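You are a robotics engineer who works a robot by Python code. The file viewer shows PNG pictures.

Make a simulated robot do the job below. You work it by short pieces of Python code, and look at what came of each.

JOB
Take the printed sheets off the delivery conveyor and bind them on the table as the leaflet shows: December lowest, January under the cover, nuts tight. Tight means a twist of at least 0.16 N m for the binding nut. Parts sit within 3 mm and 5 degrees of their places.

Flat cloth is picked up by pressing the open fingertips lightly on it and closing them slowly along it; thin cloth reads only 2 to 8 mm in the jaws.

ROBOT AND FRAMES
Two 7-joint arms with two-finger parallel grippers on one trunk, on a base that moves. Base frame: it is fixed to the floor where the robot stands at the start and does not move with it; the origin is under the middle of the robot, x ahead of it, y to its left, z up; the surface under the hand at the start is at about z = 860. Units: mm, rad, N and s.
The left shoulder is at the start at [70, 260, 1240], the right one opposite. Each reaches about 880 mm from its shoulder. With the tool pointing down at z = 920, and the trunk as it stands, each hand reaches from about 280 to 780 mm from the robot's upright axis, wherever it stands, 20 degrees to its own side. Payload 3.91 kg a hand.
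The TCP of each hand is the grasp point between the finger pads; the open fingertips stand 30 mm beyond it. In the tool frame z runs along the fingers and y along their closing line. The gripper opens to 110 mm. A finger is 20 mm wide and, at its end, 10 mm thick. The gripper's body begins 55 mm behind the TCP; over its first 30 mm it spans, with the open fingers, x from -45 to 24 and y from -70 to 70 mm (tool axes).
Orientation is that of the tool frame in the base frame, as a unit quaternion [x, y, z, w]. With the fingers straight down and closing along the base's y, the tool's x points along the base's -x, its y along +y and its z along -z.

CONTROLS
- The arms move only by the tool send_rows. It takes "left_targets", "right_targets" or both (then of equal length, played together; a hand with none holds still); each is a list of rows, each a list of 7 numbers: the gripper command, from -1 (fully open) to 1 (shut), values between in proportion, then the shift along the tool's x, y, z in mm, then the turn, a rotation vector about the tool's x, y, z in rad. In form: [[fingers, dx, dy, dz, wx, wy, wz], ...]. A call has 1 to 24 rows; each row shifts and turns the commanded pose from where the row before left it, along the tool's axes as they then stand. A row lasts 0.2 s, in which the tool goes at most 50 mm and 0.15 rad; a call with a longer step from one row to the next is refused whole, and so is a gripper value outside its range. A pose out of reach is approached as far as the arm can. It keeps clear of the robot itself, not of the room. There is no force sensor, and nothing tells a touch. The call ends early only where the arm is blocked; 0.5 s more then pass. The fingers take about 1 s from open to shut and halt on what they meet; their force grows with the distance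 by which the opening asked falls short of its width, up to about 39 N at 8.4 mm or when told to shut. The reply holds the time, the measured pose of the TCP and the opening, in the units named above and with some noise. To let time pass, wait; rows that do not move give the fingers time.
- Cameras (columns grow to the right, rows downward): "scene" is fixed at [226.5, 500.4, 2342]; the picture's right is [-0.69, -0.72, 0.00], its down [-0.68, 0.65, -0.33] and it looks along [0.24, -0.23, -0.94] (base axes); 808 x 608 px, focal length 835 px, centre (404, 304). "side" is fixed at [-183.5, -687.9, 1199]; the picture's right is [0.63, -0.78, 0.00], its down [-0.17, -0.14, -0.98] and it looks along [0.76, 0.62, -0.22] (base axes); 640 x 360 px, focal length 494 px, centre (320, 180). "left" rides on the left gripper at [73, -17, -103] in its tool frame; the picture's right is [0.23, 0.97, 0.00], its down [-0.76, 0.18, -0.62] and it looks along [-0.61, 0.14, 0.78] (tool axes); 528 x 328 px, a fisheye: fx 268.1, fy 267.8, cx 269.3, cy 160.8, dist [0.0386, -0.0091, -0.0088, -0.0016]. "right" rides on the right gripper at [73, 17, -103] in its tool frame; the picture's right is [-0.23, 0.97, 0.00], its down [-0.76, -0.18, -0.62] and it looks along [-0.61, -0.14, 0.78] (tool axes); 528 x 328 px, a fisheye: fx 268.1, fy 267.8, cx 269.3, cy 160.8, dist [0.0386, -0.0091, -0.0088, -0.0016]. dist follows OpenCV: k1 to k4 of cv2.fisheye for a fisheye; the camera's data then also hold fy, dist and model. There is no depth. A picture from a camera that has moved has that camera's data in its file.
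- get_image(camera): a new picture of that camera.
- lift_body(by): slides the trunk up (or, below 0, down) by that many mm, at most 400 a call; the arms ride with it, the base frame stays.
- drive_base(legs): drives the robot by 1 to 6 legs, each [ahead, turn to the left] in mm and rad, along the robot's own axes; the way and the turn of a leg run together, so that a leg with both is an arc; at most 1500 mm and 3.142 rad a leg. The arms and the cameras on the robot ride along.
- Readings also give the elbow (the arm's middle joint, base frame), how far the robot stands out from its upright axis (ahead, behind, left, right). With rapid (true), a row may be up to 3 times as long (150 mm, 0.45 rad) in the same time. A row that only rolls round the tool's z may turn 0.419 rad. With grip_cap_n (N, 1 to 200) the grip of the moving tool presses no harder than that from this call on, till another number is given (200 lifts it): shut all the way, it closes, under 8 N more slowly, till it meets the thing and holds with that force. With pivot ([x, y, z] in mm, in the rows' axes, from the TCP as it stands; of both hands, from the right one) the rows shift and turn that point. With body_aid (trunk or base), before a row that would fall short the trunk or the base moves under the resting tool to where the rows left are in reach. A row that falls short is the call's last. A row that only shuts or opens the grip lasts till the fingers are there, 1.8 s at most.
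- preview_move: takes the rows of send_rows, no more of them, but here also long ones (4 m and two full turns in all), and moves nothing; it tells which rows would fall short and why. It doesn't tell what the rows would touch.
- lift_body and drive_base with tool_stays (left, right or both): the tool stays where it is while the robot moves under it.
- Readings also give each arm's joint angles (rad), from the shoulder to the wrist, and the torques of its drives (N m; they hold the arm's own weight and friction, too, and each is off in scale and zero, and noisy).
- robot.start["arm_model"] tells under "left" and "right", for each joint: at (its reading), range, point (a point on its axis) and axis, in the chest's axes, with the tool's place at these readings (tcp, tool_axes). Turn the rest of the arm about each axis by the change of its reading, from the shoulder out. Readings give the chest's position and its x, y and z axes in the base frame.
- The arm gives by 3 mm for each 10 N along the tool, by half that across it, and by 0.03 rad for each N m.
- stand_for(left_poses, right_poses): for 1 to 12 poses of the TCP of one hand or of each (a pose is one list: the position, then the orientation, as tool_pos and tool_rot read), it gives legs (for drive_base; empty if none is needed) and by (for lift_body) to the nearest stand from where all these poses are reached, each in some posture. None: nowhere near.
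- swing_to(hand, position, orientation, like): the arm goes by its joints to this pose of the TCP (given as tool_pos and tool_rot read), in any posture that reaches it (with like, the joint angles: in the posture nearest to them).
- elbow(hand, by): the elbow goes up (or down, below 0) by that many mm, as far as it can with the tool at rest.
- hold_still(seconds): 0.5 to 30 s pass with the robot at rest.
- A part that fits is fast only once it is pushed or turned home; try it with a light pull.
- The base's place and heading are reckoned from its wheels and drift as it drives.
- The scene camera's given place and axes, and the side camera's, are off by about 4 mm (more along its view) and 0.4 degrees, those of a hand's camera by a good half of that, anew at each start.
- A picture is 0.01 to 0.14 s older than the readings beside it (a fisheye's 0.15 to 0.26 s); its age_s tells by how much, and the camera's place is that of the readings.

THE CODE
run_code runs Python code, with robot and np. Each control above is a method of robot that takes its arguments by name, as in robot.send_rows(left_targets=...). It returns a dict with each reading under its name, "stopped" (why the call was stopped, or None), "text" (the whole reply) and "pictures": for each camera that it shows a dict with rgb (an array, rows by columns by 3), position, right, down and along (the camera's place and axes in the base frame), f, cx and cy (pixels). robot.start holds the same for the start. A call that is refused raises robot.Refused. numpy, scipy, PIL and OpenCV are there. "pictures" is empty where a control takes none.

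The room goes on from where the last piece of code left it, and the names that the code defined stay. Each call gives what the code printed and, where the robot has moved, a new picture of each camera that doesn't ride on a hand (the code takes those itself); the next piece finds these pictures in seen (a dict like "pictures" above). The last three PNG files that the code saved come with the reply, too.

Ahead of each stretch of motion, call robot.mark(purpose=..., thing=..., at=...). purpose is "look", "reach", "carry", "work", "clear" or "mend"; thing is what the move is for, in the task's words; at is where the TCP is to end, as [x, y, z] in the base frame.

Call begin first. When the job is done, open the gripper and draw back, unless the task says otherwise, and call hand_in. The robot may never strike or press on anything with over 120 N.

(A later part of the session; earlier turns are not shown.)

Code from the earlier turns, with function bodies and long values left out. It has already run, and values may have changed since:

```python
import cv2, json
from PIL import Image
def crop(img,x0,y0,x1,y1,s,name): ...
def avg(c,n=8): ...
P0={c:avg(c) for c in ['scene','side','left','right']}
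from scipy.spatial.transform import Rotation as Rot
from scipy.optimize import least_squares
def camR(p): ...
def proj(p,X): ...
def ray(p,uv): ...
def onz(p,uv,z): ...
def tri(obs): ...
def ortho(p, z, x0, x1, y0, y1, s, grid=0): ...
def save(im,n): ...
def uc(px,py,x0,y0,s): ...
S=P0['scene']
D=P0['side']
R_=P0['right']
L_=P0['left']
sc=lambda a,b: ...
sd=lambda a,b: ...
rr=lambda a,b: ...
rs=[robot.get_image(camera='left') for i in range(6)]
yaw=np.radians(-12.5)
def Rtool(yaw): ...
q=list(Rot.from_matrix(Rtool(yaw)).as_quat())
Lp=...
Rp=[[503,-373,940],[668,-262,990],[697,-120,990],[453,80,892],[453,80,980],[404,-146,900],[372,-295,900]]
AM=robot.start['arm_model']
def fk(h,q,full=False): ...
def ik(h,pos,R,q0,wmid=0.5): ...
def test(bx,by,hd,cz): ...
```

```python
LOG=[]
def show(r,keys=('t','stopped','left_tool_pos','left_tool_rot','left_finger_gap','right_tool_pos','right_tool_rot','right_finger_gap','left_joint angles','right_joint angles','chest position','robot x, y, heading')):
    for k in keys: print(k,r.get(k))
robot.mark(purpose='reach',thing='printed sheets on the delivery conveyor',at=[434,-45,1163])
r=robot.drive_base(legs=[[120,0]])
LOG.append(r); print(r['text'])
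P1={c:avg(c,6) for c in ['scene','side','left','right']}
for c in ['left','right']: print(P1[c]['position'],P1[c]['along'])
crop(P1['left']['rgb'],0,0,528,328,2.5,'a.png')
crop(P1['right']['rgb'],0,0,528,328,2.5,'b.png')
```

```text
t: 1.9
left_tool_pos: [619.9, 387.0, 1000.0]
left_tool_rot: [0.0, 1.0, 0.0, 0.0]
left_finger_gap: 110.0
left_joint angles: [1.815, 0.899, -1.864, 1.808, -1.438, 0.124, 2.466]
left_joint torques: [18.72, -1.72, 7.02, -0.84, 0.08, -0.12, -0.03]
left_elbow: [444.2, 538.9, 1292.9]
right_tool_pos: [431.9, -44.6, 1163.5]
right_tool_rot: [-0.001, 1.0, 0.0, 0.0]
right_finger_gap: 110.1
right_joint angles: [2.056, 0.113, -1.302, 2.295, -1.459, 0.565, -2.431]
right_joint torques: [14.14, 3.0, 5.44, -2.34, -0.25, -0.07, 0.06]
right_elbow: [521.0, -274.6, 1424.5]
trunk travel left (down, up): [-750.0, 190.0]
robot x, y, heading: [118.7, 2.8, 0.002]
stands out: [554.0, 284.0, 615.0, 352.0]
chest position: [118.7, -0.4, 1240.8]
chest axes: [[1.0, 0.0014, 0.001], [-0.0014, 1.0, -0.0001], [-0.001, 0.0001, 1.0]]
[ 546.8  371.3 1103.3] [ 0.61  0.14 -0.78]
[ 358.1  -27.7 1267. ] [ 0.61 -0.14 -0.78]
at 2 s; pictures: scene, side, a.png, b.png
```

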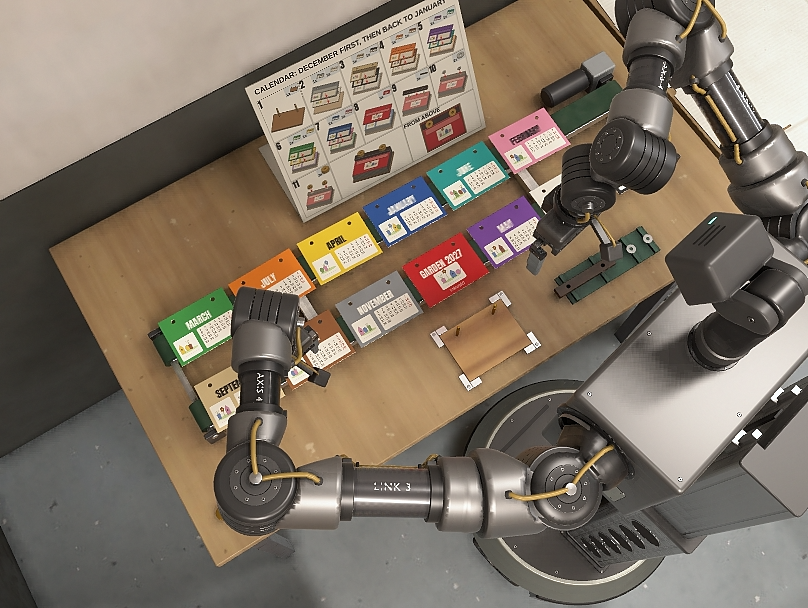

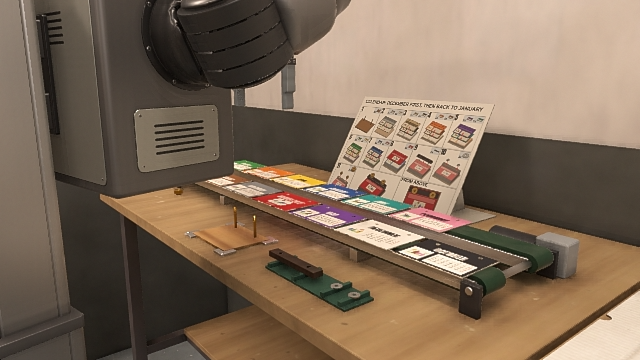

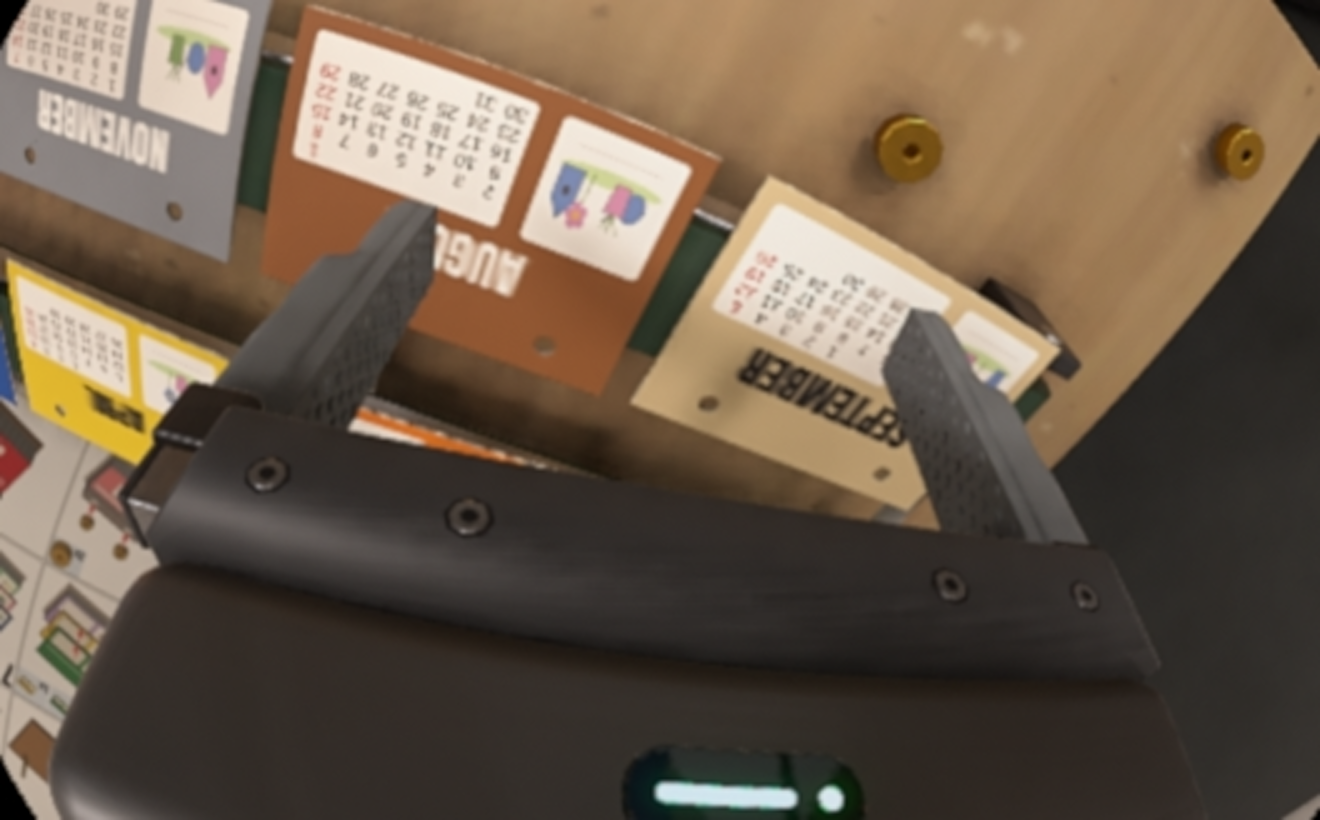

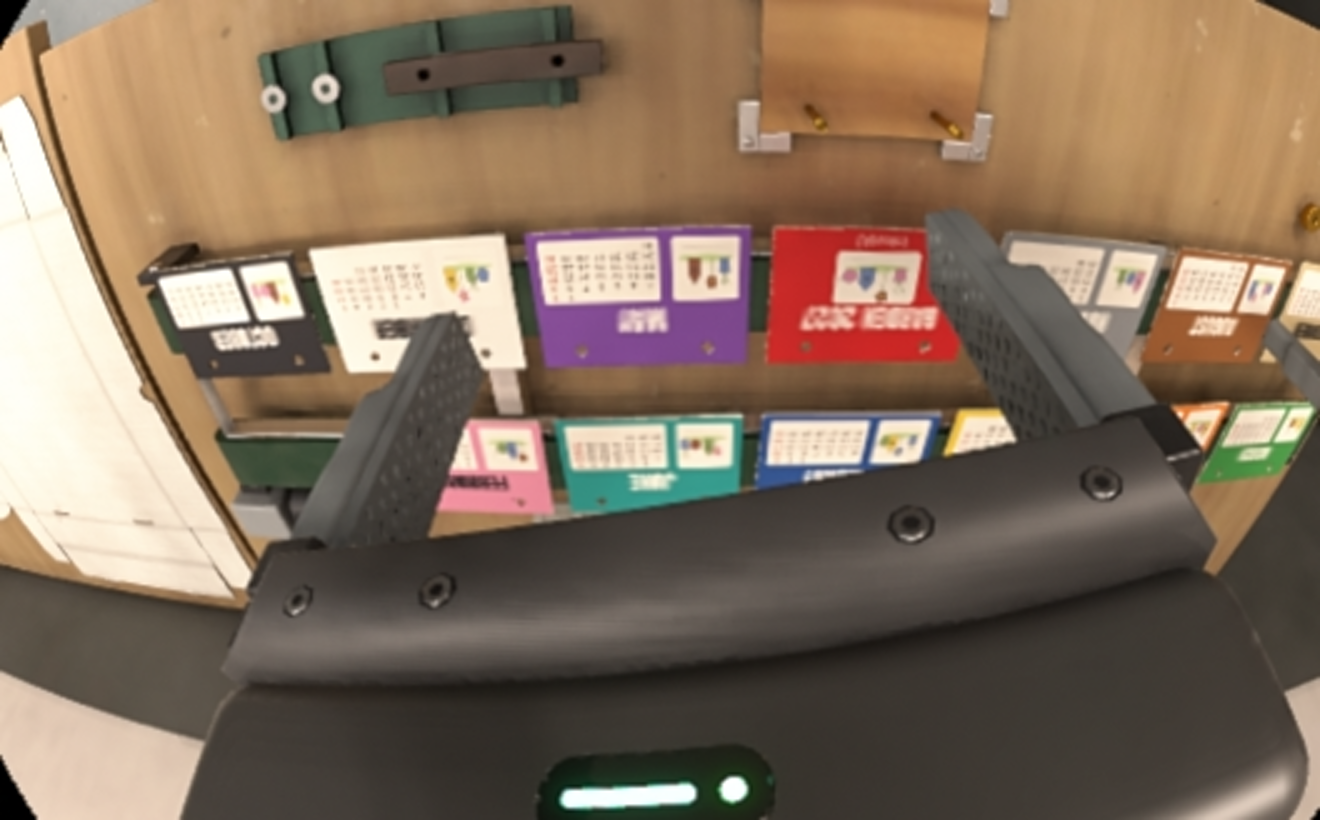

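```python
def rect(p,c,yaw,ha,hb,s,tick=10,R=None):
    # view of plane through c; picture up = forward (a), picture left = b
    if R is None: R=Rot.from_euler('z',yaw).as_matrix()
    a=ha-(np.arange(int(2*ha*s))+0.5)/s; b=hb-(np.arange(int(2*hb*s))+0.5)/s
    A,B=np.meshgrid(a,b,indexing='ij')
    X=np.asarray(c,float)+A[...,None]*R[:,0]+B[...,None]*R[:,1]
    uv=proj(p,X).astype(np.float32)
    im=cv2.remap(p['rgb'],uv[...,0],uv[...,1],cv2.INTER_CUBIC).copy()
    if tick:
        for x in np.arange(-(ha//tick)*tick,ha+.1,tick):
            r=int((ha-x)*s); cv2.putText(im,str(int(x)),(2,r+4),0,0.4,(0,255,255),1)
            for y in np.arange(-(hb//tick)*tick,hb+.1,tick):
                cv2.circle(im,(int((hb-y)*s),r),1,(0,255,255),-1)
        for y in np.arange(-(hb//tick)*tick,hb+.1,tick):
            cv2.putText(im,str(int(y)),(int((hb-y)*s)-10,12),0,0.4,(0,255,255),1)
    return im
save(rect(P1['left'],[647,325,913],yaw,70,90,8),'a.png')
save(np.hstack([rect(P1['left'],[606,473,870],yaw,30,30,10),rect(P0['left'],[606,473,870],yaw,30,30,10)]),'b.png')
save(rect(P1['scene'],[400,-190,875],yaw,60,140,5),'c.png')
```

```text
at 2 s; pictures: a.png, b.png, c.png
```

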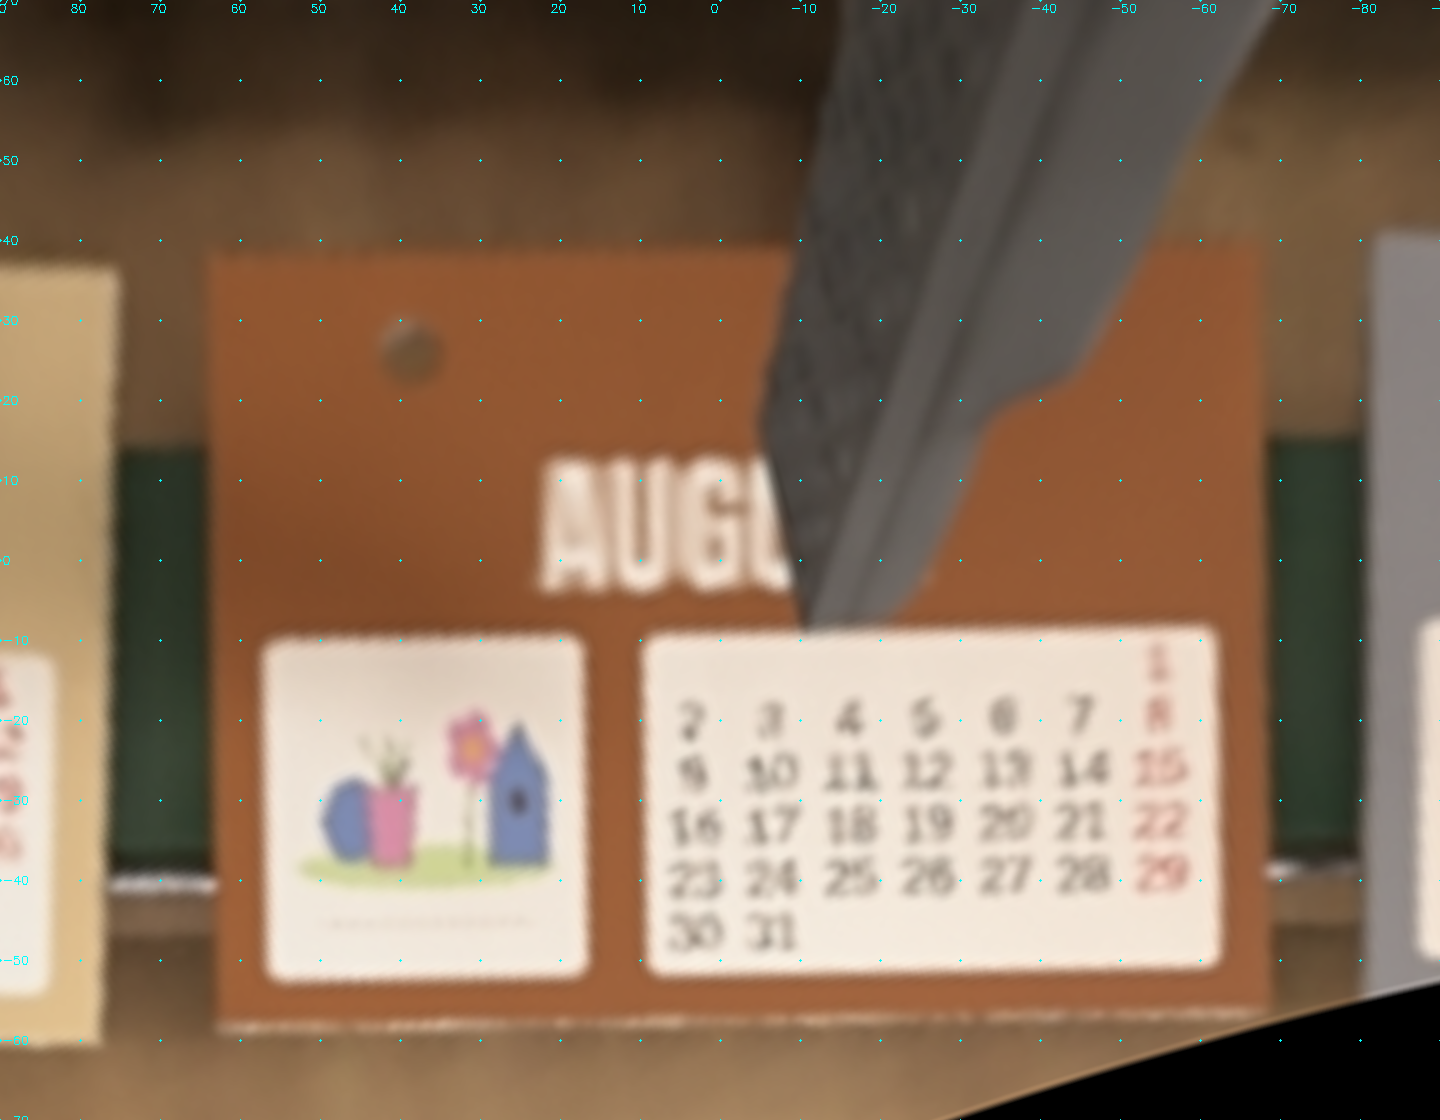

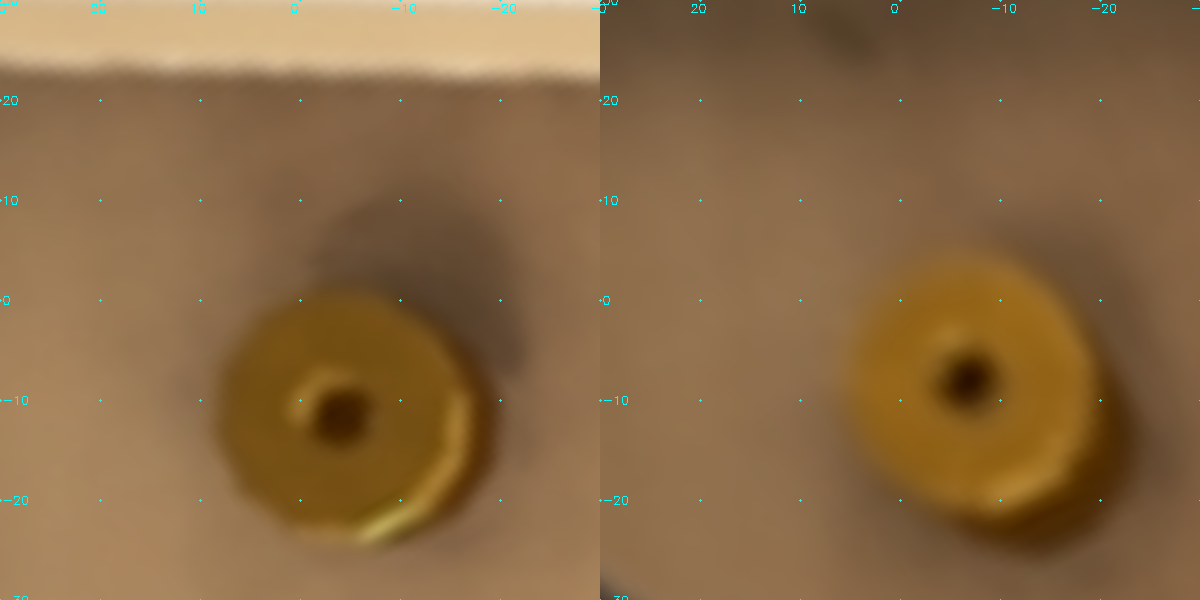

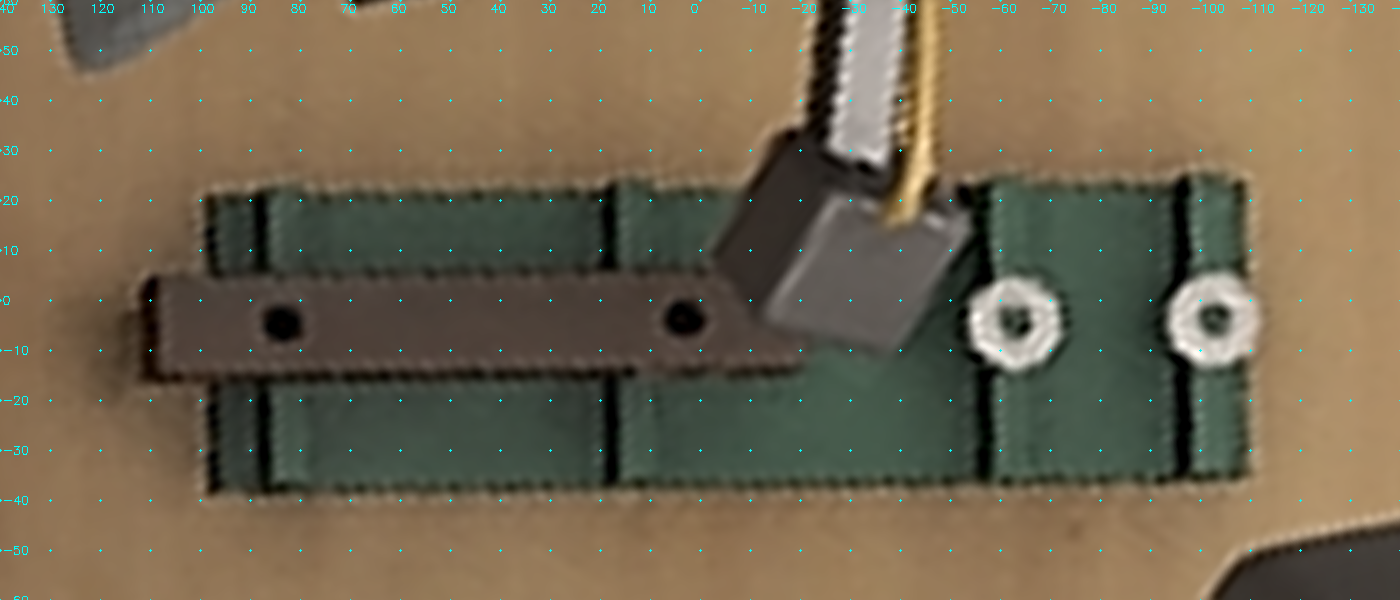

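```python
def nomcam(h):
    s=-1 if h=='left' else 1
    return np.array([73,17*s,-103.])
def toolcam(h,p,pos,quat):
    Rt=Rot.from_quat(quat).as_matrix()
    return Rt.T@(p['position']-pos), camR(p)@Rt
np.set_printoptions(precision=4,suppress=True,linewidth=160)
for h in ['left','right']:
    for P,rd in((P0,robot.start),(P1,r)):
        print(h,*toolcam(h,P[h],np.array(rd[h+'_tool_pos']),rd[h+'_tool_rot']))
CN={}
for h in ['left','right']:
    s=1 if h=='left' else -1
    rt=np.array([0.2280*s,0.9737,0]); al=np.array([-0.6068,0.1422*s,0.7820]); al-=rt*(al@rt); al/=np.linalg.norm(al); rt/=np.linalg.norm(rt)
    CN[h]=dict(position=nomcam(h),right=rt,down=np.cross(al,rt),along=al,f=268.1,fy=267.8,cx=269.3,cy=160.8,dist=P0[h]['dist'],model='fisheye')
def zoom(p,c,hw,hh,s,pts=(),lines=(),gam=1.0):
    x0=int(round(c[0]-hw));y0=int(round(c[1]-hh))
    M=np.array([[s,0,(-x0+0.5)*s-0.5],[0,s,(-y0+0.5)*s-0.5]],float)
    im=cv2.warpAffine(p['rgb'],M,(int(2*hw*s),int(2*hh*s)),flags=cv2.INTER_CUBIC)
    if gam!=1: im=(255*(im/255.)**gam).astype(np.uint8)
    im=np.ascontiguousarray(im)
    f=lambda uv:np.asarray(uv)@M[:,:2].T+M[:,2]
    for L in lines: cv2.polylines(im,[np.round(f(L)*16).astype(np.int32)],False,(0,255,255),1,cv2.LINE_AA,4)
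    for q in pts: cv2.circle(im,tuple(np.round(f(q)*16).astype(int).tolist()),24,(255,0,255),-1,cv2.LINE_AA,4)
    return im,(x0,y0)
ims=[]
for h in ['left','right']:
    row=[]
    for sg in(-1,1):
        L=[proj(CN[h],np.array([[10,55*sg,0],[10,55*sg,30],[-10,55*sg,30],[-10,55*sg,0]])),proj(CN[h],np.array([[10,55*sg,30],[10,65*sg,30],[10,65*sg,10]]))]
        im,o=zoom(P0[h],proj(CN[h],np.array([0,57*sg,20])),35,30,10,lines=L,gam=0.7); row.append(im); print(h,sg,o)
    ims.append(np.hstack(row))
save(np.vstack(ims),'a.png')
```

```text
left [  72.9  -17.7 -104.3] [[ 0.2286  0.9735 -0.0005]
 [-0.7615  0.1784 -0.6231]
 [-0.6065  0.1428  0.7822]]
left [  73.1  -15.7 -103.3] [[ 0.2301  0.9732 -0.0007]
 [-0.7599  0.1793 -0.6248]
 [-0.6079  0.1443  0.7808]]
right [  74.2   17.7 -103.6] [[-0.2273  0.9738  0.0013]
 [-0.7613 -0.1769 -0.6238]
 [-0.6072 -0.1428  0.7816]]
right [  73.7661   17.0476 -103.5   ] [[-0.2258  0.9742  0.0005]
 [-0.7608 -0.176  -0.6247]
 [-0.6085 -0.1414  0.7809]]
left -1 (130, 78)
left 1 (329, 117)
right -1 (140, 117)
right 1 (339, 78)
at 2 s; pictures: a.png
```

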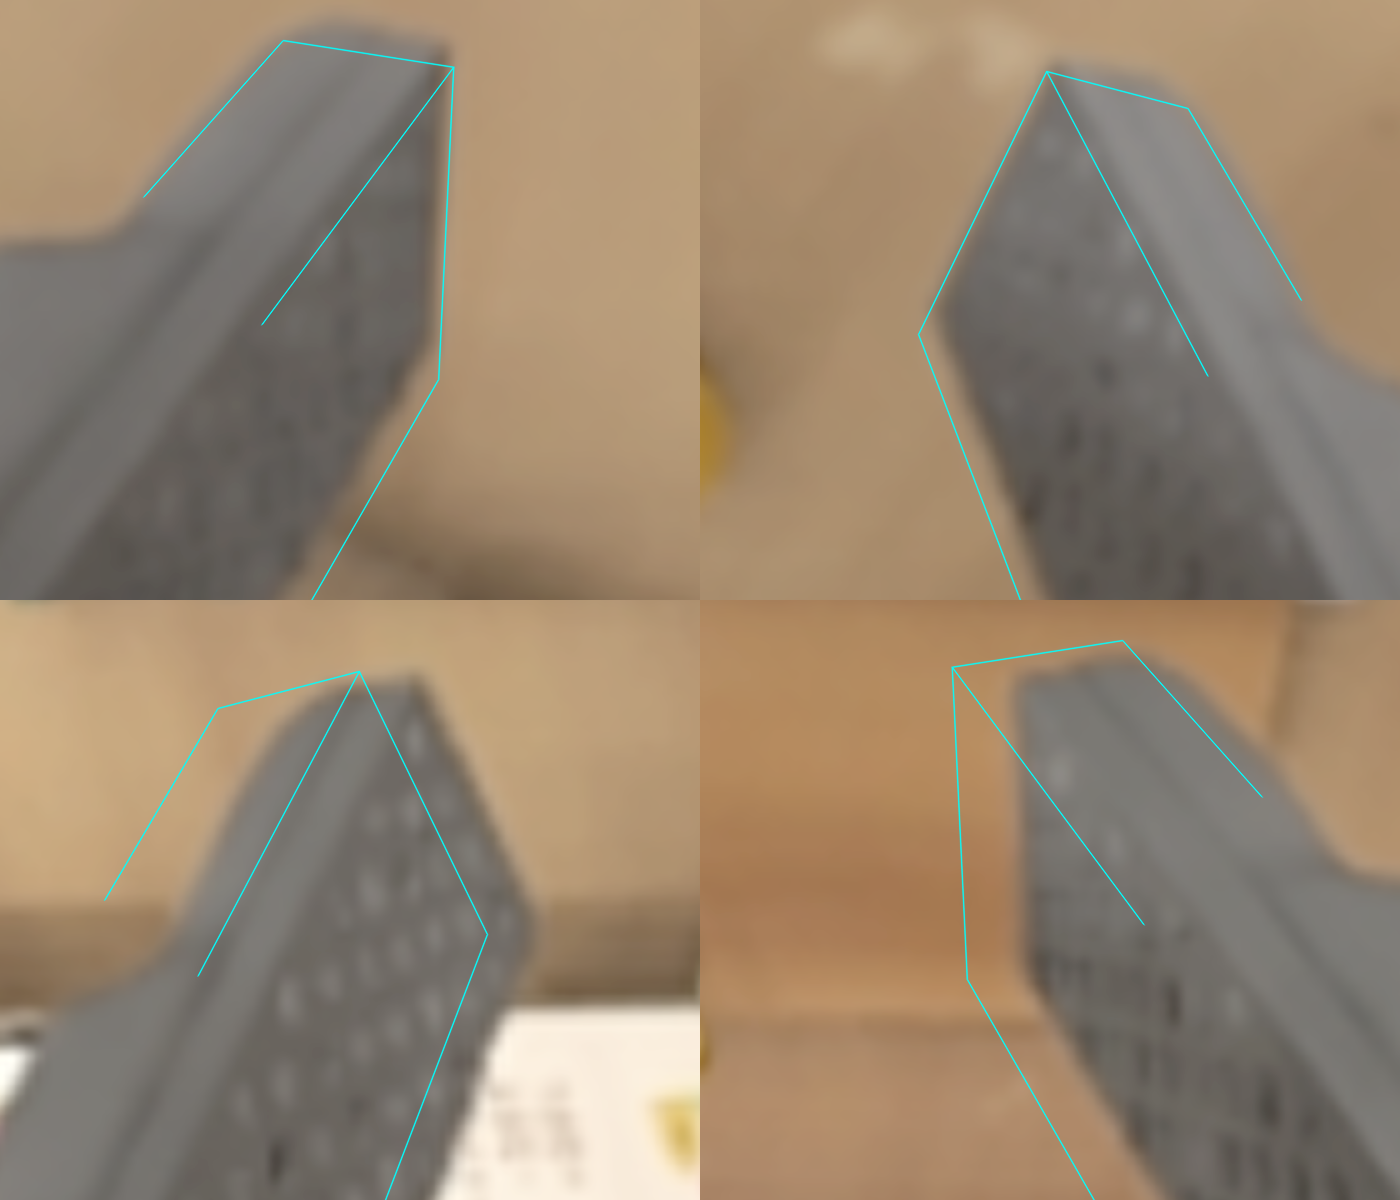

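```python
from scipy.ndimage import map_coordinates, gaussian_filter1d
from scipy.sparse import lil_matrix
np.set_printoptions(precision=2,suppress=True,linewidth=160)
for h in ['left','right']:
    s=1 if h=='left' else -1
    rt=np.array([0.2280*s,0.9737,0]); rt/=np.linalg.norm(rt); al=np.array([-0.6075,0.1423*s,0.7814]); al-=rt*(al@rt); al/=np.linalg.norm(al)
    CN[h].update(right=rt,down=np.cross(al,rt),along=al)
def Rz(a): return Rot.from_euler('z',a).as_matrix()
def rv(w): return Rot.from_rotvec(w).as_matrix()
def setpose(p,pos,Rc):
    q=dict(p); q.update(position=np.asarray(pos,float),right=Rc[0],down=Rc[1],along=Rc[2]); return q
def perturb(p,d): return setpose(p,p['position']+d[:3],camR(p)@rv(d[3:6]).T)
def tocam(c,t,R): return setpose(c,t+R@c['position'],camR(c)@R.T)
def fuse(h,p,rd):
    R1=Rot.from_quat(rd[h+'_tool_rot']).as_matrix(); R2=camR(p).T@camR(CN[h])
    R=Rot.from_matrix(np.array([R1,R2])).mean([1,2]).as_matrix()
    return (np.array(rd[h+'_tool_pos'])+p['position']-R@nomcam(h))/2,R
CAL={k:np.zeros(6) for k in ['left','right','scene','side']}; CAL['pre']=np.zeros(3)
G=dict(z=914.,A=96.,B=130.,ha=36.,p_a0=-43.,p_a1=0.,p_b0=59.,p_b1=19.,p_b2=11.7,p_b3=-59.5,pw=9.)
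SH={}
for n,(px,py) in dict(Mar=(254,55),Jul=(450,92),Apr=(646,135),Jan=(843,176),Jun=(1038,216),Feb=(1234,257),Sep=(213,244),Aug=(412,287),Nov=(606,326),Cov=(801,367),May=(997,408),Dec=(1194,449),Oct=(1391,489)).items():
    SH[n]=np.array([850-py/1.4,620-px/1.4,yaw])
VIEWS=[]
def addview(c,p,rd=None,pre=False,skip=()):
    v=dict(c=c,rgb=p['rgb'],pre=pre,skip=set(skip),d=np.zeros(6),base=p,gone=set(GONE))
    if c in('left','right'):
        v['t'],v['R']=fuse(c,p,rd); v['gap']=rd[c+'_finger_gap']
    VIEWS.append(v); return v
GONE=[]
addview('scene',P0['scene']); addview('scene',P1['scene']); addview('side',P0['side'])
for h in ['left','right']:
    addview(h,P0[h],robot.start,True); addview(h,P1[h],r)
def vcam(v,cal=None,d=None):
    cal=cal or CAL; d=v['d'] if d is None else d
    if v['c'] in('scene','side'): p=perturb(v['base'],cal[v['c']])
    else:
        t=v['t']+d[:3]; R=rv(d[3:])@v['R']
        if v['pre']:
            Q=Rz(cal['pre'][2]); t=Q@t+np.r_[cal['pre'][:2],0]; R=Q@R
        p=tocam(perturb(CN[v['c']],cal[v['c']]),t,R)
    p['rgb']=v['rgb']; return p
def tcam(h,rgb=None):
    p=perturb(CN[h],CAL[h]); p['rgb']=rgb; return p
BODY={'left':np.array([[0,235],[62,222],[48,198],[68,158],[100,158],[140,168],[200,183],[280,200],[375,210],[445,215],[470,265],[500,328],[0,328]]),
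      'right':np.array([[60,328],[85,265],[105,212],[170,212],[240,201],[320,190],[400,172],[462,158],[484,180],[490,222],[528,260],[528,328]])}
def handmask(h,gap,grow=3):
    m=np.zeros((328,528),np.uint8); cv2.fillPoly(m,[BODY[h].astype(np.int32)],1); c=tcam(h)
    for sg in(-1,1):
        for (z0,z1,th,w) in[(30,0,11,10),(5,-25,17,11),(-20,-55,19,11)]:
            pts=np.array([[x,sg*(gap/2+y),z] for x in(-w,w) for y in(0,th) for z in(z0,z1)],float)
            cv2.fillConvexPoly(m,cv2.convexHull(np.round(proj(c,pts)).astype(np.int32)),1)
    yy,xx=np.mgrid[:328,:528]; m[np.hypot(xx-269,yy-161)>280]=1
    m[:2]=1;m[:,:2]=1;m[:,-2:]=1
    return cv2.dilate(m,np.ones((2*grow+1,2*grow+1),np.uint8))>0
# sheet edges: (axis, key, sign, t0, t1, inward direction of the sheet colour)
def sheet_edges(name,g):
    A,B=g['A']/2,g['B']/2
    E=[(0,A,-B+4,B-4,-1),(0,-A,-B+4,B-4,1),(1,B,-A+4,A-4,-1),(1,-B,-A+4,A-4,1)]
    if name not in('Cov','Dec'):
        E+=[(0,g['p_a1'],23,55,1),(0,g['p_a1'],-55,8,1),(0,g['p_a0'],23,55,-1),(0,g['p_a0'],-55,8,-1),
            (1,g['p_b0'],-39,-4,1),(1,g['p_b1'],-39,-4,-1),(1,g['p_b2'],-39,-4,1),(1,g['p_b3'],-39,-4,-1)]
    return E
def samp(rgb,uv):
    return np.stack([map_coordinates(rgb[...,k].astype(np.float32),[uv[...,1],uv[...,0]],order=1,mode='nearest') for k in range(3)],-1)
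def findedge(p,X,N,srch,mask=None,col=None,minc=22,tol=0.22):
    # X points, N unit normals pointing to the object's colour; returns uv and ok
    uv=proj(p,X); T=np.cross(N,PLN); tn=proj(p,X+T*.5)-proj(p,X-T*.5); tn/=np.linalg.norm(tn,axis=1,keepdims=True)
    n=np.stack([-tn[:,1],tn[:,0]],1); n*=np.sign(((proj(p,X+N*.5)-uv)*n).sum(1))[:,None]
    s=np.arange(-srch-2.5,srch+2.51,0.25)
    Q=uv[:,None]+s[None,:,None]*n[:,None]
    I=(samp(p['rgb'],Q)+samp(p['rgb'],Q+tn[:,None]*.8)+samp(p['rgb'],Q-tn[:,None]*.8))/3
    g=np.linalg.norm(gaussian_filter1d(I,2.5,axis=1,order=1),axis=2)
    out=uv.copy(); ok=np.zeros(len(X),bool); H,W=p['rgb'].shape[:2]
    for i in range(len(X)):
        if not(3<uv[i,0]<W-4 and 3<uv[i,1]<H-4): continue
        best=None
        for k in range(10,len(s)-10):
            if g[i,k]>=g[i,k-1] and g[i,k]>g[i,k+1]:
                ci,co=I[i,k+8],I[i,k-8]; con=np.linalg.norm(ci-co)
                if con<minc: continue
                if col is not None:
                    sc_=np.clip(ci@col/(col@col),0.6,1.3); e=np.linalg.norm(ci-sc_*col)/(np.linalg.norm(col)+40)
                    if e>tol or np.linalg.norm(ci-col)>np.linalg.norm(co-col)+10: continue
                w=g[i,k]**.5/(1+(s[k]/max(srch,1))**2)
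                if best is None or w>best[0]: best=(w,k)
        if best is None: continue
        k=best[1]; dk=0.5*(g[i,k-1]-g[i,k+1])/(g[i,k-1]-2*g[i,k]+g[i,k+1]-1e-9)
        out[i]=uv[i]+(s[k]+dk*.25)*n[i]
        ok[i]=mask is None or not mask[int(np.clip(out[i,1],0,H-1)),int(np.clip(out[i,0],0,W-1))]
    return out,ok,n
PLN=np.array([0,0,1.])
def edge_pts(name,g,step=6):
    E=sheet_edges(name,g); E0=sheet_edges(name,dict(G,A=96,B=130)); P=[];N=[];I=[]
    for j,((ax,c,_,_,sg),(_,_,t0,t1,_)) in enumerate(zip(E,E0)):
        for t in np.arange(t0,t1+.1,step):
            P.append([c,t,0] if ax==0 else [t,c,0]); N.append([sg,0,0] if ax==0 else [0,sg,0]); I.append(j)
    return np.array(P,float),np.array(N,float),np.array(I)
def sheetcol(p,W,mask):
    L=np.array([[a,b,0] for a in(24,28,42) for b in(-55,-25,-10,10,25,55)],float); uv=proj(p,W(L)); H,Wd=p['rgb'].shape[:2]
    k=(uv[:,0]>2)&(uv[:,0]<Wd-3)&(uv[:,1]>2)&(uv[:,1]<H-3); uv=uv[k]
    if mask is not None: uv=uv[~mask[uv[:,1].astype(int),uv[:,0].astype(int)]]
    return np.median(samp(p['rgb'],uv),0) if len(uv)>2 else None
REFC={n:sheetcol(P0['scene'],lambda L:L@Rz(s[2]).T+[s[0],s[1],914],None) for n,s in SH.items()}
def collect(srch):
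    for v in VIEWS:
        p=vcam(v); v['obs']={}; mask=handmask(v['c'],v['gap']) if 'gap' in v else None
        for n,s in SH.items():
            if n in v['skip'] or n in v['gone'] or v['c']=='side': continue
            R=Rz(s[2]); W=lambda L:L@R.T+[s[0],s[1],G['z']]
            c=np.array([s[0],s[1],G['z']]); dv=c-p['position']
            if 'gap' in v and (np.linalg.norm(dv)>480 or -dv[2]/np.linalg.norm(dv)<0.45): continue
            col=sheetcol(p,W,mask)
            if col is None: continue
            L,N,I=edge_pts(n,G); uv,ok,nn=findedge(p,W(L),N@R.T,srch,mask,col)
            if ok.sum()>15: v['obs'][n]=(ok,uv[ok],nn[ok])
VIEWS[0]['skip']={'Aug'}; VIEWS[1]['skip']={'Dec','Oct','Jul','Sep','Aug','Mar','May'}
z10=lambda o,a,b:uc(a,b,o[0],o[1],10)
TIP={'left':[((1,-55),z10((130,78),449,46)),((-1,-55),z10((130,78),432,340)),((1,55),z10((329,117),352,64)),((-1,55),z10((329,117),238,312))],
     'right':[((1,-55),z10((140,117),417,75)),((-1,-55),z10((140,117),537,325)),((1,55),z10((339,78),313,80)),((-1,55),z10((339,78),322,365))]}
def ba(verbose=True):
    gk=list(G); sk=list(SH); hv=[v for v in VIEWS if 'gap' in v]
    x0=np.r_[np.concatenate([CAL[k] for k in['left','right','scene','pre']]),[G[k] for k in gk],np.concatenate([SH[k] for k in sk]),np.concatenate([v['d'] for v in hv])]
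    def un(x):
        cal=dict(left=x[:6],right=x[6:12],scene=x[12:18],pre=x[18:21],side=CAL['side']); i=21
        g=dict(zip(gk,x[i:i+len(gk)])); i+=len(gk)
        sh={k:x[i+3*j:i+3*j+3] for j,k in enumerate(sk)}; i+=3*len(sk)
        return cal,g,sh,{id(v):x[i+6*j:i+6*j+6] for j,v in enumerate(hv)}
    def f(x,rep=False):
        cal,g,sh,ds=un(x); res=[]; Ls={k:edge_pts(k,g)[0] for k in('Dec','Jan')}
        for v in VIEWS:
            p=vcam(v,cal,ds.get(id(v))); ee=[]
            for n,(ok,uv,nn) in v['obs'].items():
                L=Ls['Dec' if n in('Dec','Cov') else 'Jan'][ok]; s=sh[n]
                e=((proj(p,L@Rz(s[2]).T+[s[0],s[1],g['z']])-uv)*nn).sum(1); ee.append(e)
                res.append(np.sign(e)*np.sqrt(np.log1p((e/0.5)**2))*0.5)
            if rep and ee: print(v['c'],list(v['obs']),'n',sum(map(len,ee)),'mad',np.median(abs(np.concatenate(ee))).round(2),'d',ds.get(id(v),np.zeros(6))*[1,1,1,1e3,1e3,1e3])
        for h in['left','right']:
            c=perturb(CN[h],cal[h])
            e=np.array([proj(c,np.array([a*g['pw'],y,30.]))-uv for (a,y),uv in TIP[h]]); res.append(e.ravel()/0.4)
            if rep: print(h,'tips',e.ravel())
            res.append(cal[h]/[2.3,2.3,2.3,.004,.004,.004])
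        res+=[cal['scene']/[5,5,8,.007,.007,.007],cal['pre']/[2,2,.003],[(g['ha']-36),(g['pw']-9.5)/.7]]
        res+=[(np.array([g[k] for k in gk])-[G[k] for k in gk])/20]+[(sh[k]-SH[k])/[30,30,.3] for k in sk]
        res+=[d/[.5,.5,.5,.001,.001,.001] for d in ds.values()]
        return np.concatenate(res)
    s=least_squares(f,x0,x_scale='jac',max_nfev=25)
    cal,g,sh,ds=un(s.x)
    if verbose: f(s.x,True)
    CAL.update(cal); G.update(g); SH.update(sh)
    for v in hv: v['d']=ds[id(v)]
    if verbose:
        sd=np.sqrt(np.diag(np.linalg.inv(s.jac.T@s.jac)))
        for k in CAL: print(k,CAL[k]*([1,1,1,1e3,1e3,1e3] if k!='pre' else [1,1,1e3]))
        print('sd',sd[:12]*([1,1,1,1e3,1e3,1e3]*2),sd[21:24]); print({k:round(float(v),2) for k,v in G.items()})
        print({k:(v*[1,1,57.3]).round(1).tolist() for k,v in SH.items()})
def overlay(v,s=2.5):
    p=vcam(v); lines=[];pts=[]
    for n,(ok,uv,nn) in v['obs'].items():
        q=SH[n]; A,B=G['A']/2,G['B']/2; C=np.array([[A,B,0],[A,-B,0],[-A,-B,0],[-A,B,0],[A,B,0]])
        C=np.concatenate([np.linspace(C[i],C[i+1],10) for i in range(4)])
        lines.append(proj(p,C@Rz(q[2]).T+[q[0],q[1],G['z']])); pts+=list(uv)
    H,W=p['rgb'].shape[:2]
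    return zoom(p,(W/2,H/2),W/2,H/2,s,pts,lines)[0]
CAL['right'][1]=-3
import time; t0=time.time()
for sr in(7,4): collect(sr); ba(False)
collect(2); ba(); print(time.time()-t0)
save(overlay(VIEWS[4]),'a.png'); save(overlay(VIEWS[6]),'b.png'); save(overlay(VIEWS[0],2),'c.png')
```

```text
scene ['Mar', 'Jul', 'Apr', 'Jan', 'Jun', 'Feb', 'Sep', 'Nov', 'Cov', 'May', 'Dec', 'Oct'] n 1425 mad 0.08 d [0. 0. 0. 0. 0. 0.]
scene ['Apr', 'Jan', 'Jun', 'Feb', 'Nov', 'Cov'] n 722 mad 0.07 d [0. 0. 0. 0. 0. 0.]
left ['Nov', 'Cov'] n 97 mad 0.16 d [-0.   -0.05  0.05 -0.1   0.09 -0.08]
left ['Apr', 'Sep', 'Aug', 'Nov'] n 290 mad 0.14 d [-0.    0.   -0.12  0.    0.04  0.09]
right ['May'] n 109 mad 0.16 d [-0.06  0.08 -0.02  0.1   0.1   0.07]
right ['Cov', 'May', 'Dec'] n 236 mad 0.11 d [ 0.1  -0.02  0.09 -0.   -0.06 -0.14]
left tips [-0.07  0.11  0.08  0.12  0.37 -0.07 -0.35 -0.14]
right tips [ 0.14  0.25 -0.16 -0.24 -0.11 -0.18  0.05  0.15]
left [-2.16  0.36  0.7   3.07  1.84 -3.01]
right [ 0.6  -3.32 -0.    0.06  0.83  1.27]
scene [-3.64 -1.67  0.7  -1.34  3.34  0.45]
side [0. 0. 0. 0. 0. 0.]
pre [-0.99  0.62 -0.02]
sd [0.35 0.33 0.35 1.63 2.36 1.59 0.35 0.53 0.36 2.74 2.23 1.96] [0.74 0.27 0.33]
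{'z': 913.83, 'A': 96.27, 'B': 130.8, 'ha': 36.0, 'p_a0': -41.51, 'p_a1': 0.75, 'p_b0': 58.88, 'p_b1': 19.34, 'p_b2': 12.02, 'p_b3': -59.0, 'pw': 9.27}
{'Mar': [804.6, 436.2, -11.4], 'Jul': [775.5, 295.7, -10.0], 'Apr': [746.3, 155.3, -13.5], 'Jan': [716.9, 15.1, -12.8], 'Jun': [687.7, -125.3, -11.2], 'Feb': [658.6, -265.7, -13.5], 'Sep': [667.2, 464.8, -13.5], 'Aug': [654.3, 321.0, -11.5], 'Nov': [608.7, 183.9, -12.7], 'Cov': [579.4, 43.7, -11.5], 'May': [550.1, -96.6, -11.4], 'Dec': [521.4, -237.0, -12.1], 'Oct': [491.9, -377.5, -11.7]}
25.342543125152588
at 2 s; pictures: a.png, b.png, c.png
```

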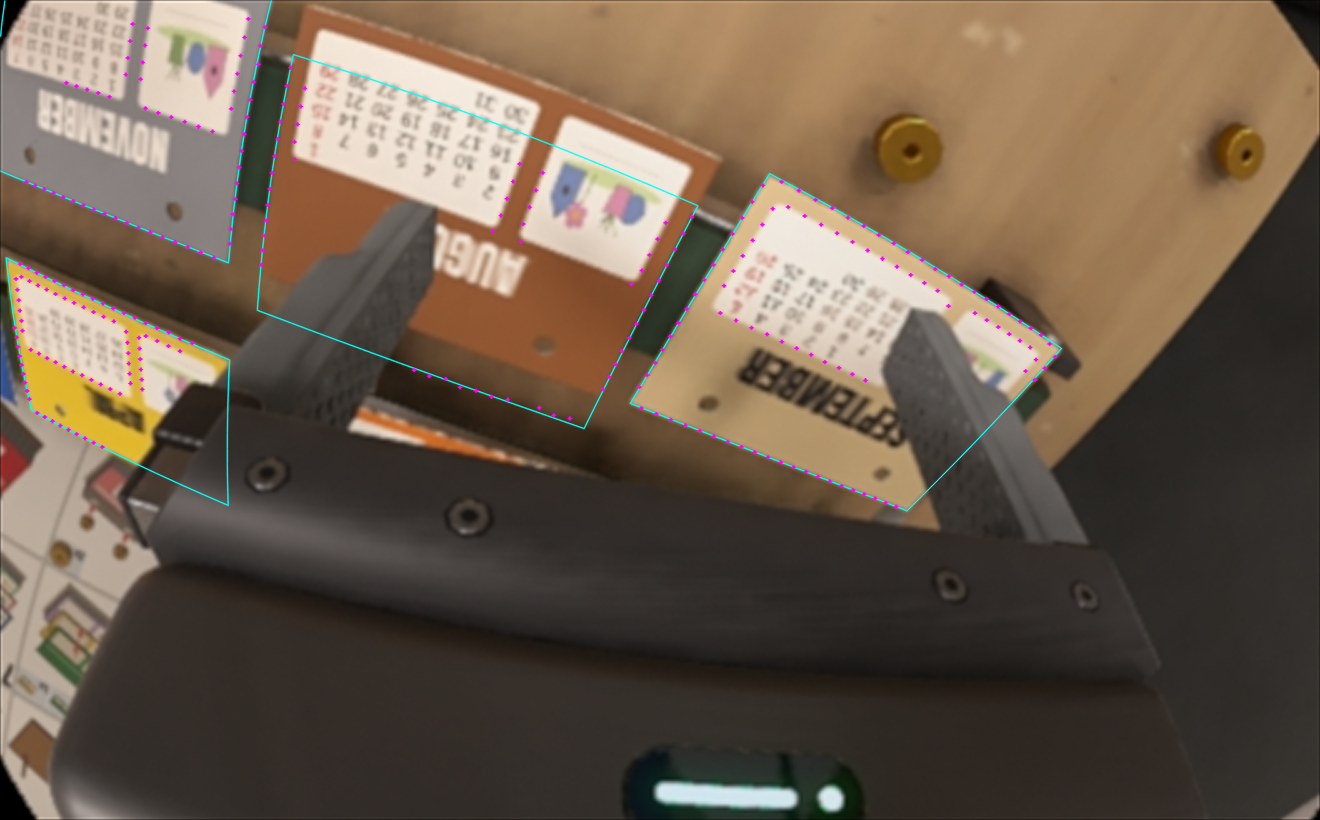

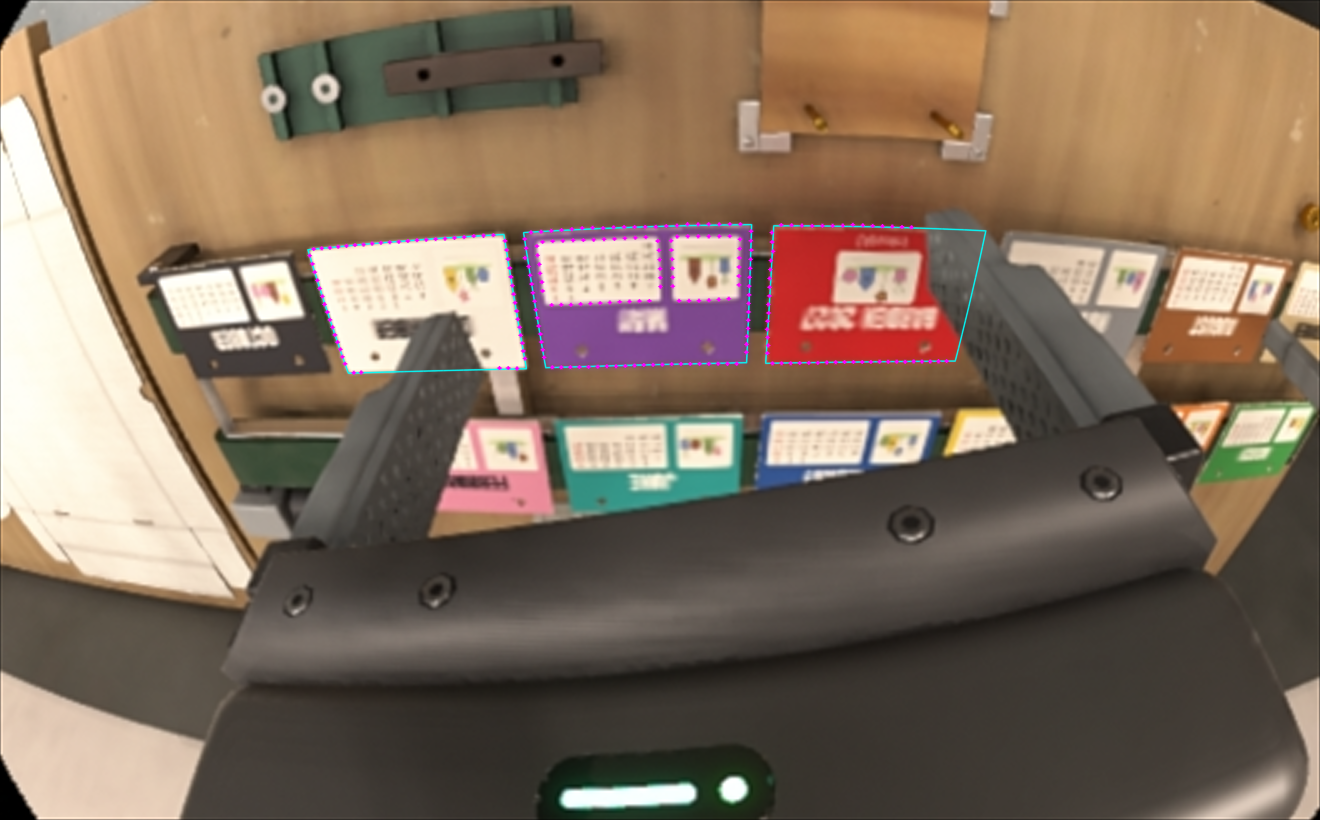

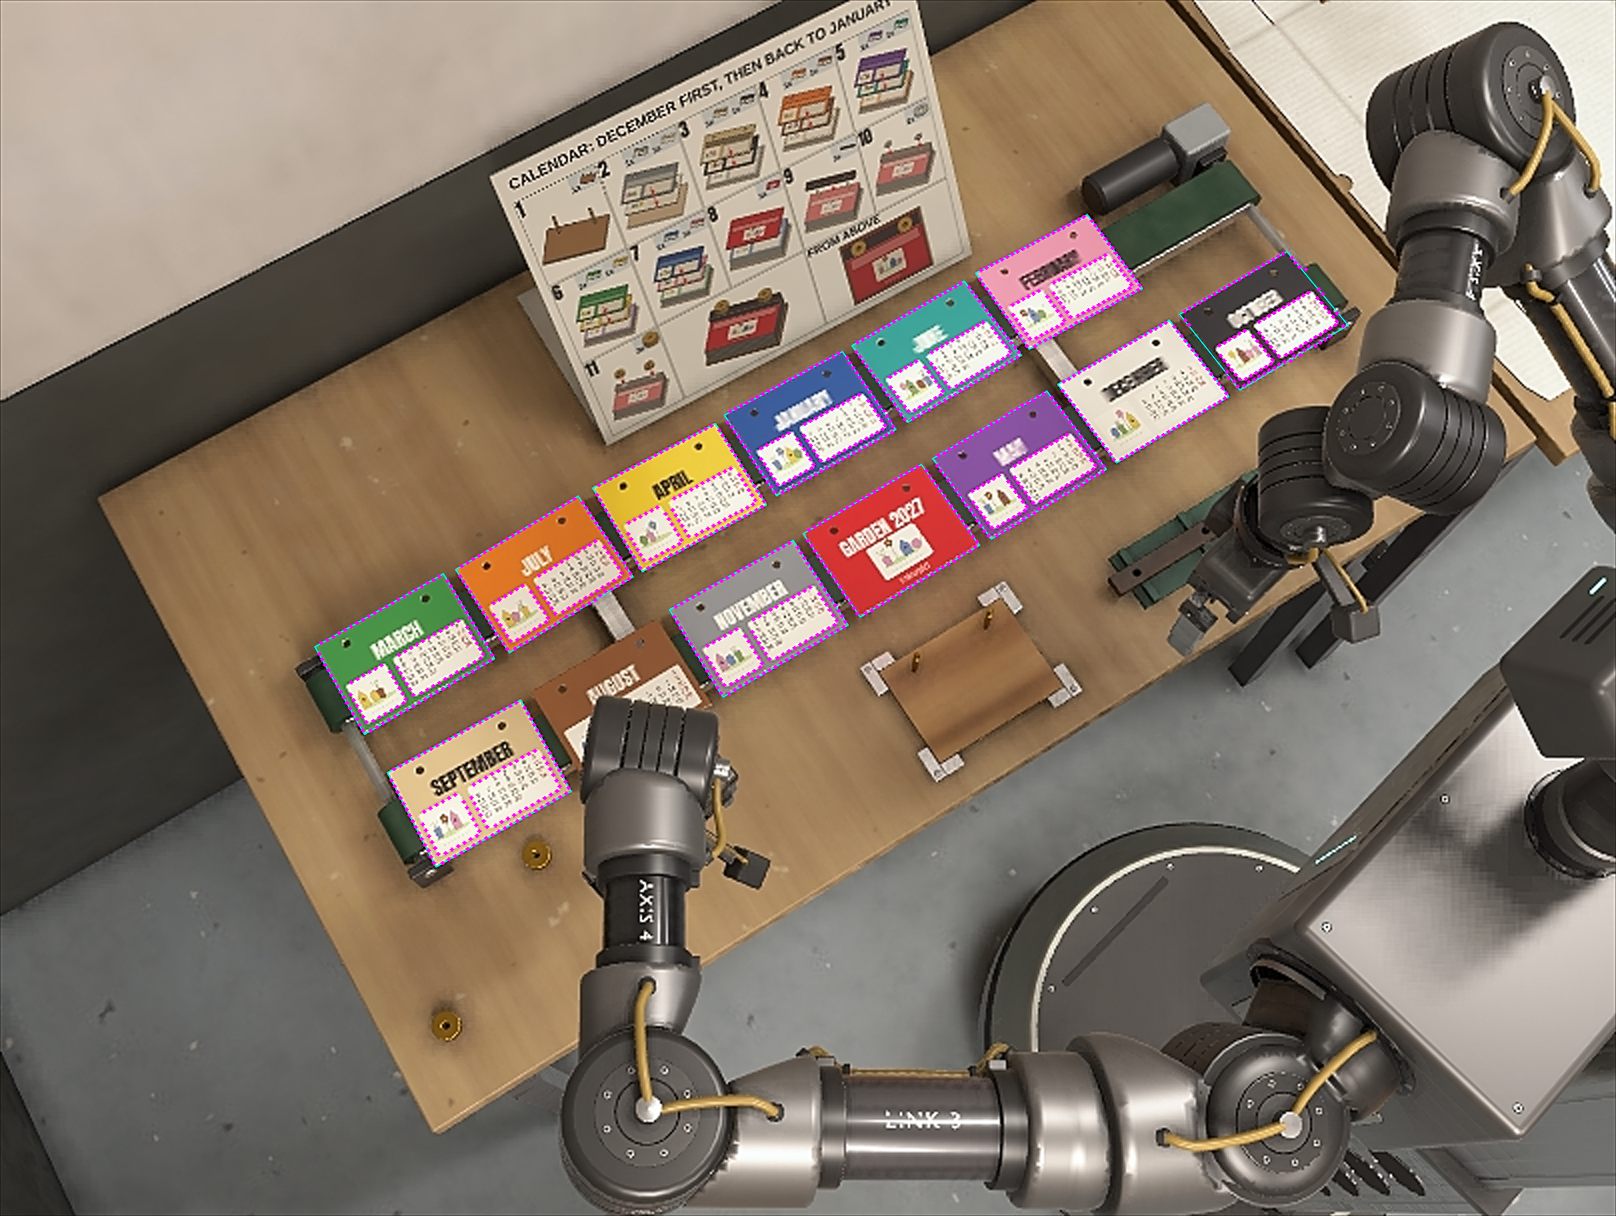

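```python
SH['Aug']=np.array([638,324.4,np.radians(-11.5)])
collect(4); ba(False); collect(2); ba()
cs=vcam(VIEWS[0]); cr0=vcam(VIEWS[5]); cr1=vcam(VIEWS[6]); cl0=vcam(VIEWS[3])
save(np.hstack([rect(cs,[449,73,863],yaw,70,85,5),rect(cr0,[449,73,863],yaw,70,85,5)]),'a.png')
i1,o1=zoom(cr1,(352,48),40,22,16); i2,o2=zoom(P0['side'],(245,222),40,22,16); print(o1,o2)
save(np.vstack([i1,i2]),'b.png')
i3,o3=zoom(cs,(476,320),30,22,16); i4,o4=zoom(cl0,(20,28),20,22,16); print(o3,o4)
save(np.hstack([i3,i4]),'c.png')
```

```text
scene ['Mar', 'Jul', 'Apr', 'Jan', 'Jun', 'Feb', 'Sep', 'Nov', 'Cov', 'May', 'Dec', 'Oct'] n 1425 mad 0.07 d [0. 0. 0. 0. 0. 0.]
scene ['Apr', 'Jan', 'Jun', 'Feb', 'Nov', 'Cov'] n 722 mad 0.07 d [0. 0. 0. 0. 0. 0.]
left ['Nov', 'Cov'] n 97 mad 0.16 d [-0.   -0.05  0.05 -0.1   0.09 -0.08]
left ['Apr', 'Sep', 'Aug', 'Nov'] n 331 mad 0.11 d [-0.    0.   -0.12  0.01  0.05  0.09]
right ['May'] n 109 mad 0.15 d [-0.06  0.08 -0.02  0.1   0.1   0.07]
right ['Cov', 'May', 'Dec'] n 236 mad 0.11 d [ 0.1  -0.02  0.09  0.   -0.06 -0.14]
left tips [-0.07  0.11  0.08  0.12  0.36 -0.07 -0.35 -0.14]
right tips [ 0.14  0.25 -0.16 -0.24 -0.11 -0.18  0.06  0.15]
left [-2.17  0.36  0.7   3.05  1.87 -3.01]
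right [ 0.59 -3.32 -0.    0.06  0.85  1.27]
scene [-3.56 -1.66  0.72 -1.34  3.4   0.45]
side [0. 0. 0. 0. 0. 0.]
pre [-0.99  0.62 -0.02]
sd [0.35 0.33 0.35 1.61 2.3  1.58 0.35 0.53 0.36 2.74 2.23 1.96] [0.73 0.27 0.33]
{'z': 913.82, 'A': 96.26, 'B': 130.79, 'ha': 36.0, 'p_a0': -41.52, 'p_a1': 0.74, 'p_b0': 58.91, 'p_b1': 19.35, 'p_b2': 12.03, 'p_b3': -59.0, 'pw': 9.27}
{'Mar': [804.6, 436.2, -11.4], 'Jul': [775.5, 295.7, -10.0], 'Apr': [746.3, 155.3, -13.5], 'Jan': [716.9, 15.1, -12.8], 'Jun': [687.7, -125.3, -11.2], 'Feb': [658.6, -265.7, -13.5], 'Sep': [667.2, 464.8, -13.5], 'Aug': [637.9, 324.4, -11.5], 'Nov': [608.7, 183.9, -12.7], 'Cov': [579.4, 43.7, -11.5], 'May': [550.1, -96.6, -11.4], 'Dec': [521.4, -237.0, -12.1], 'Oct': [491.9, -377.5, -11.7]}
(312, 26) (205, 200)
(446, 298) (0, 6)
at 2 s; pictures: a.png, b.png, c.png
```

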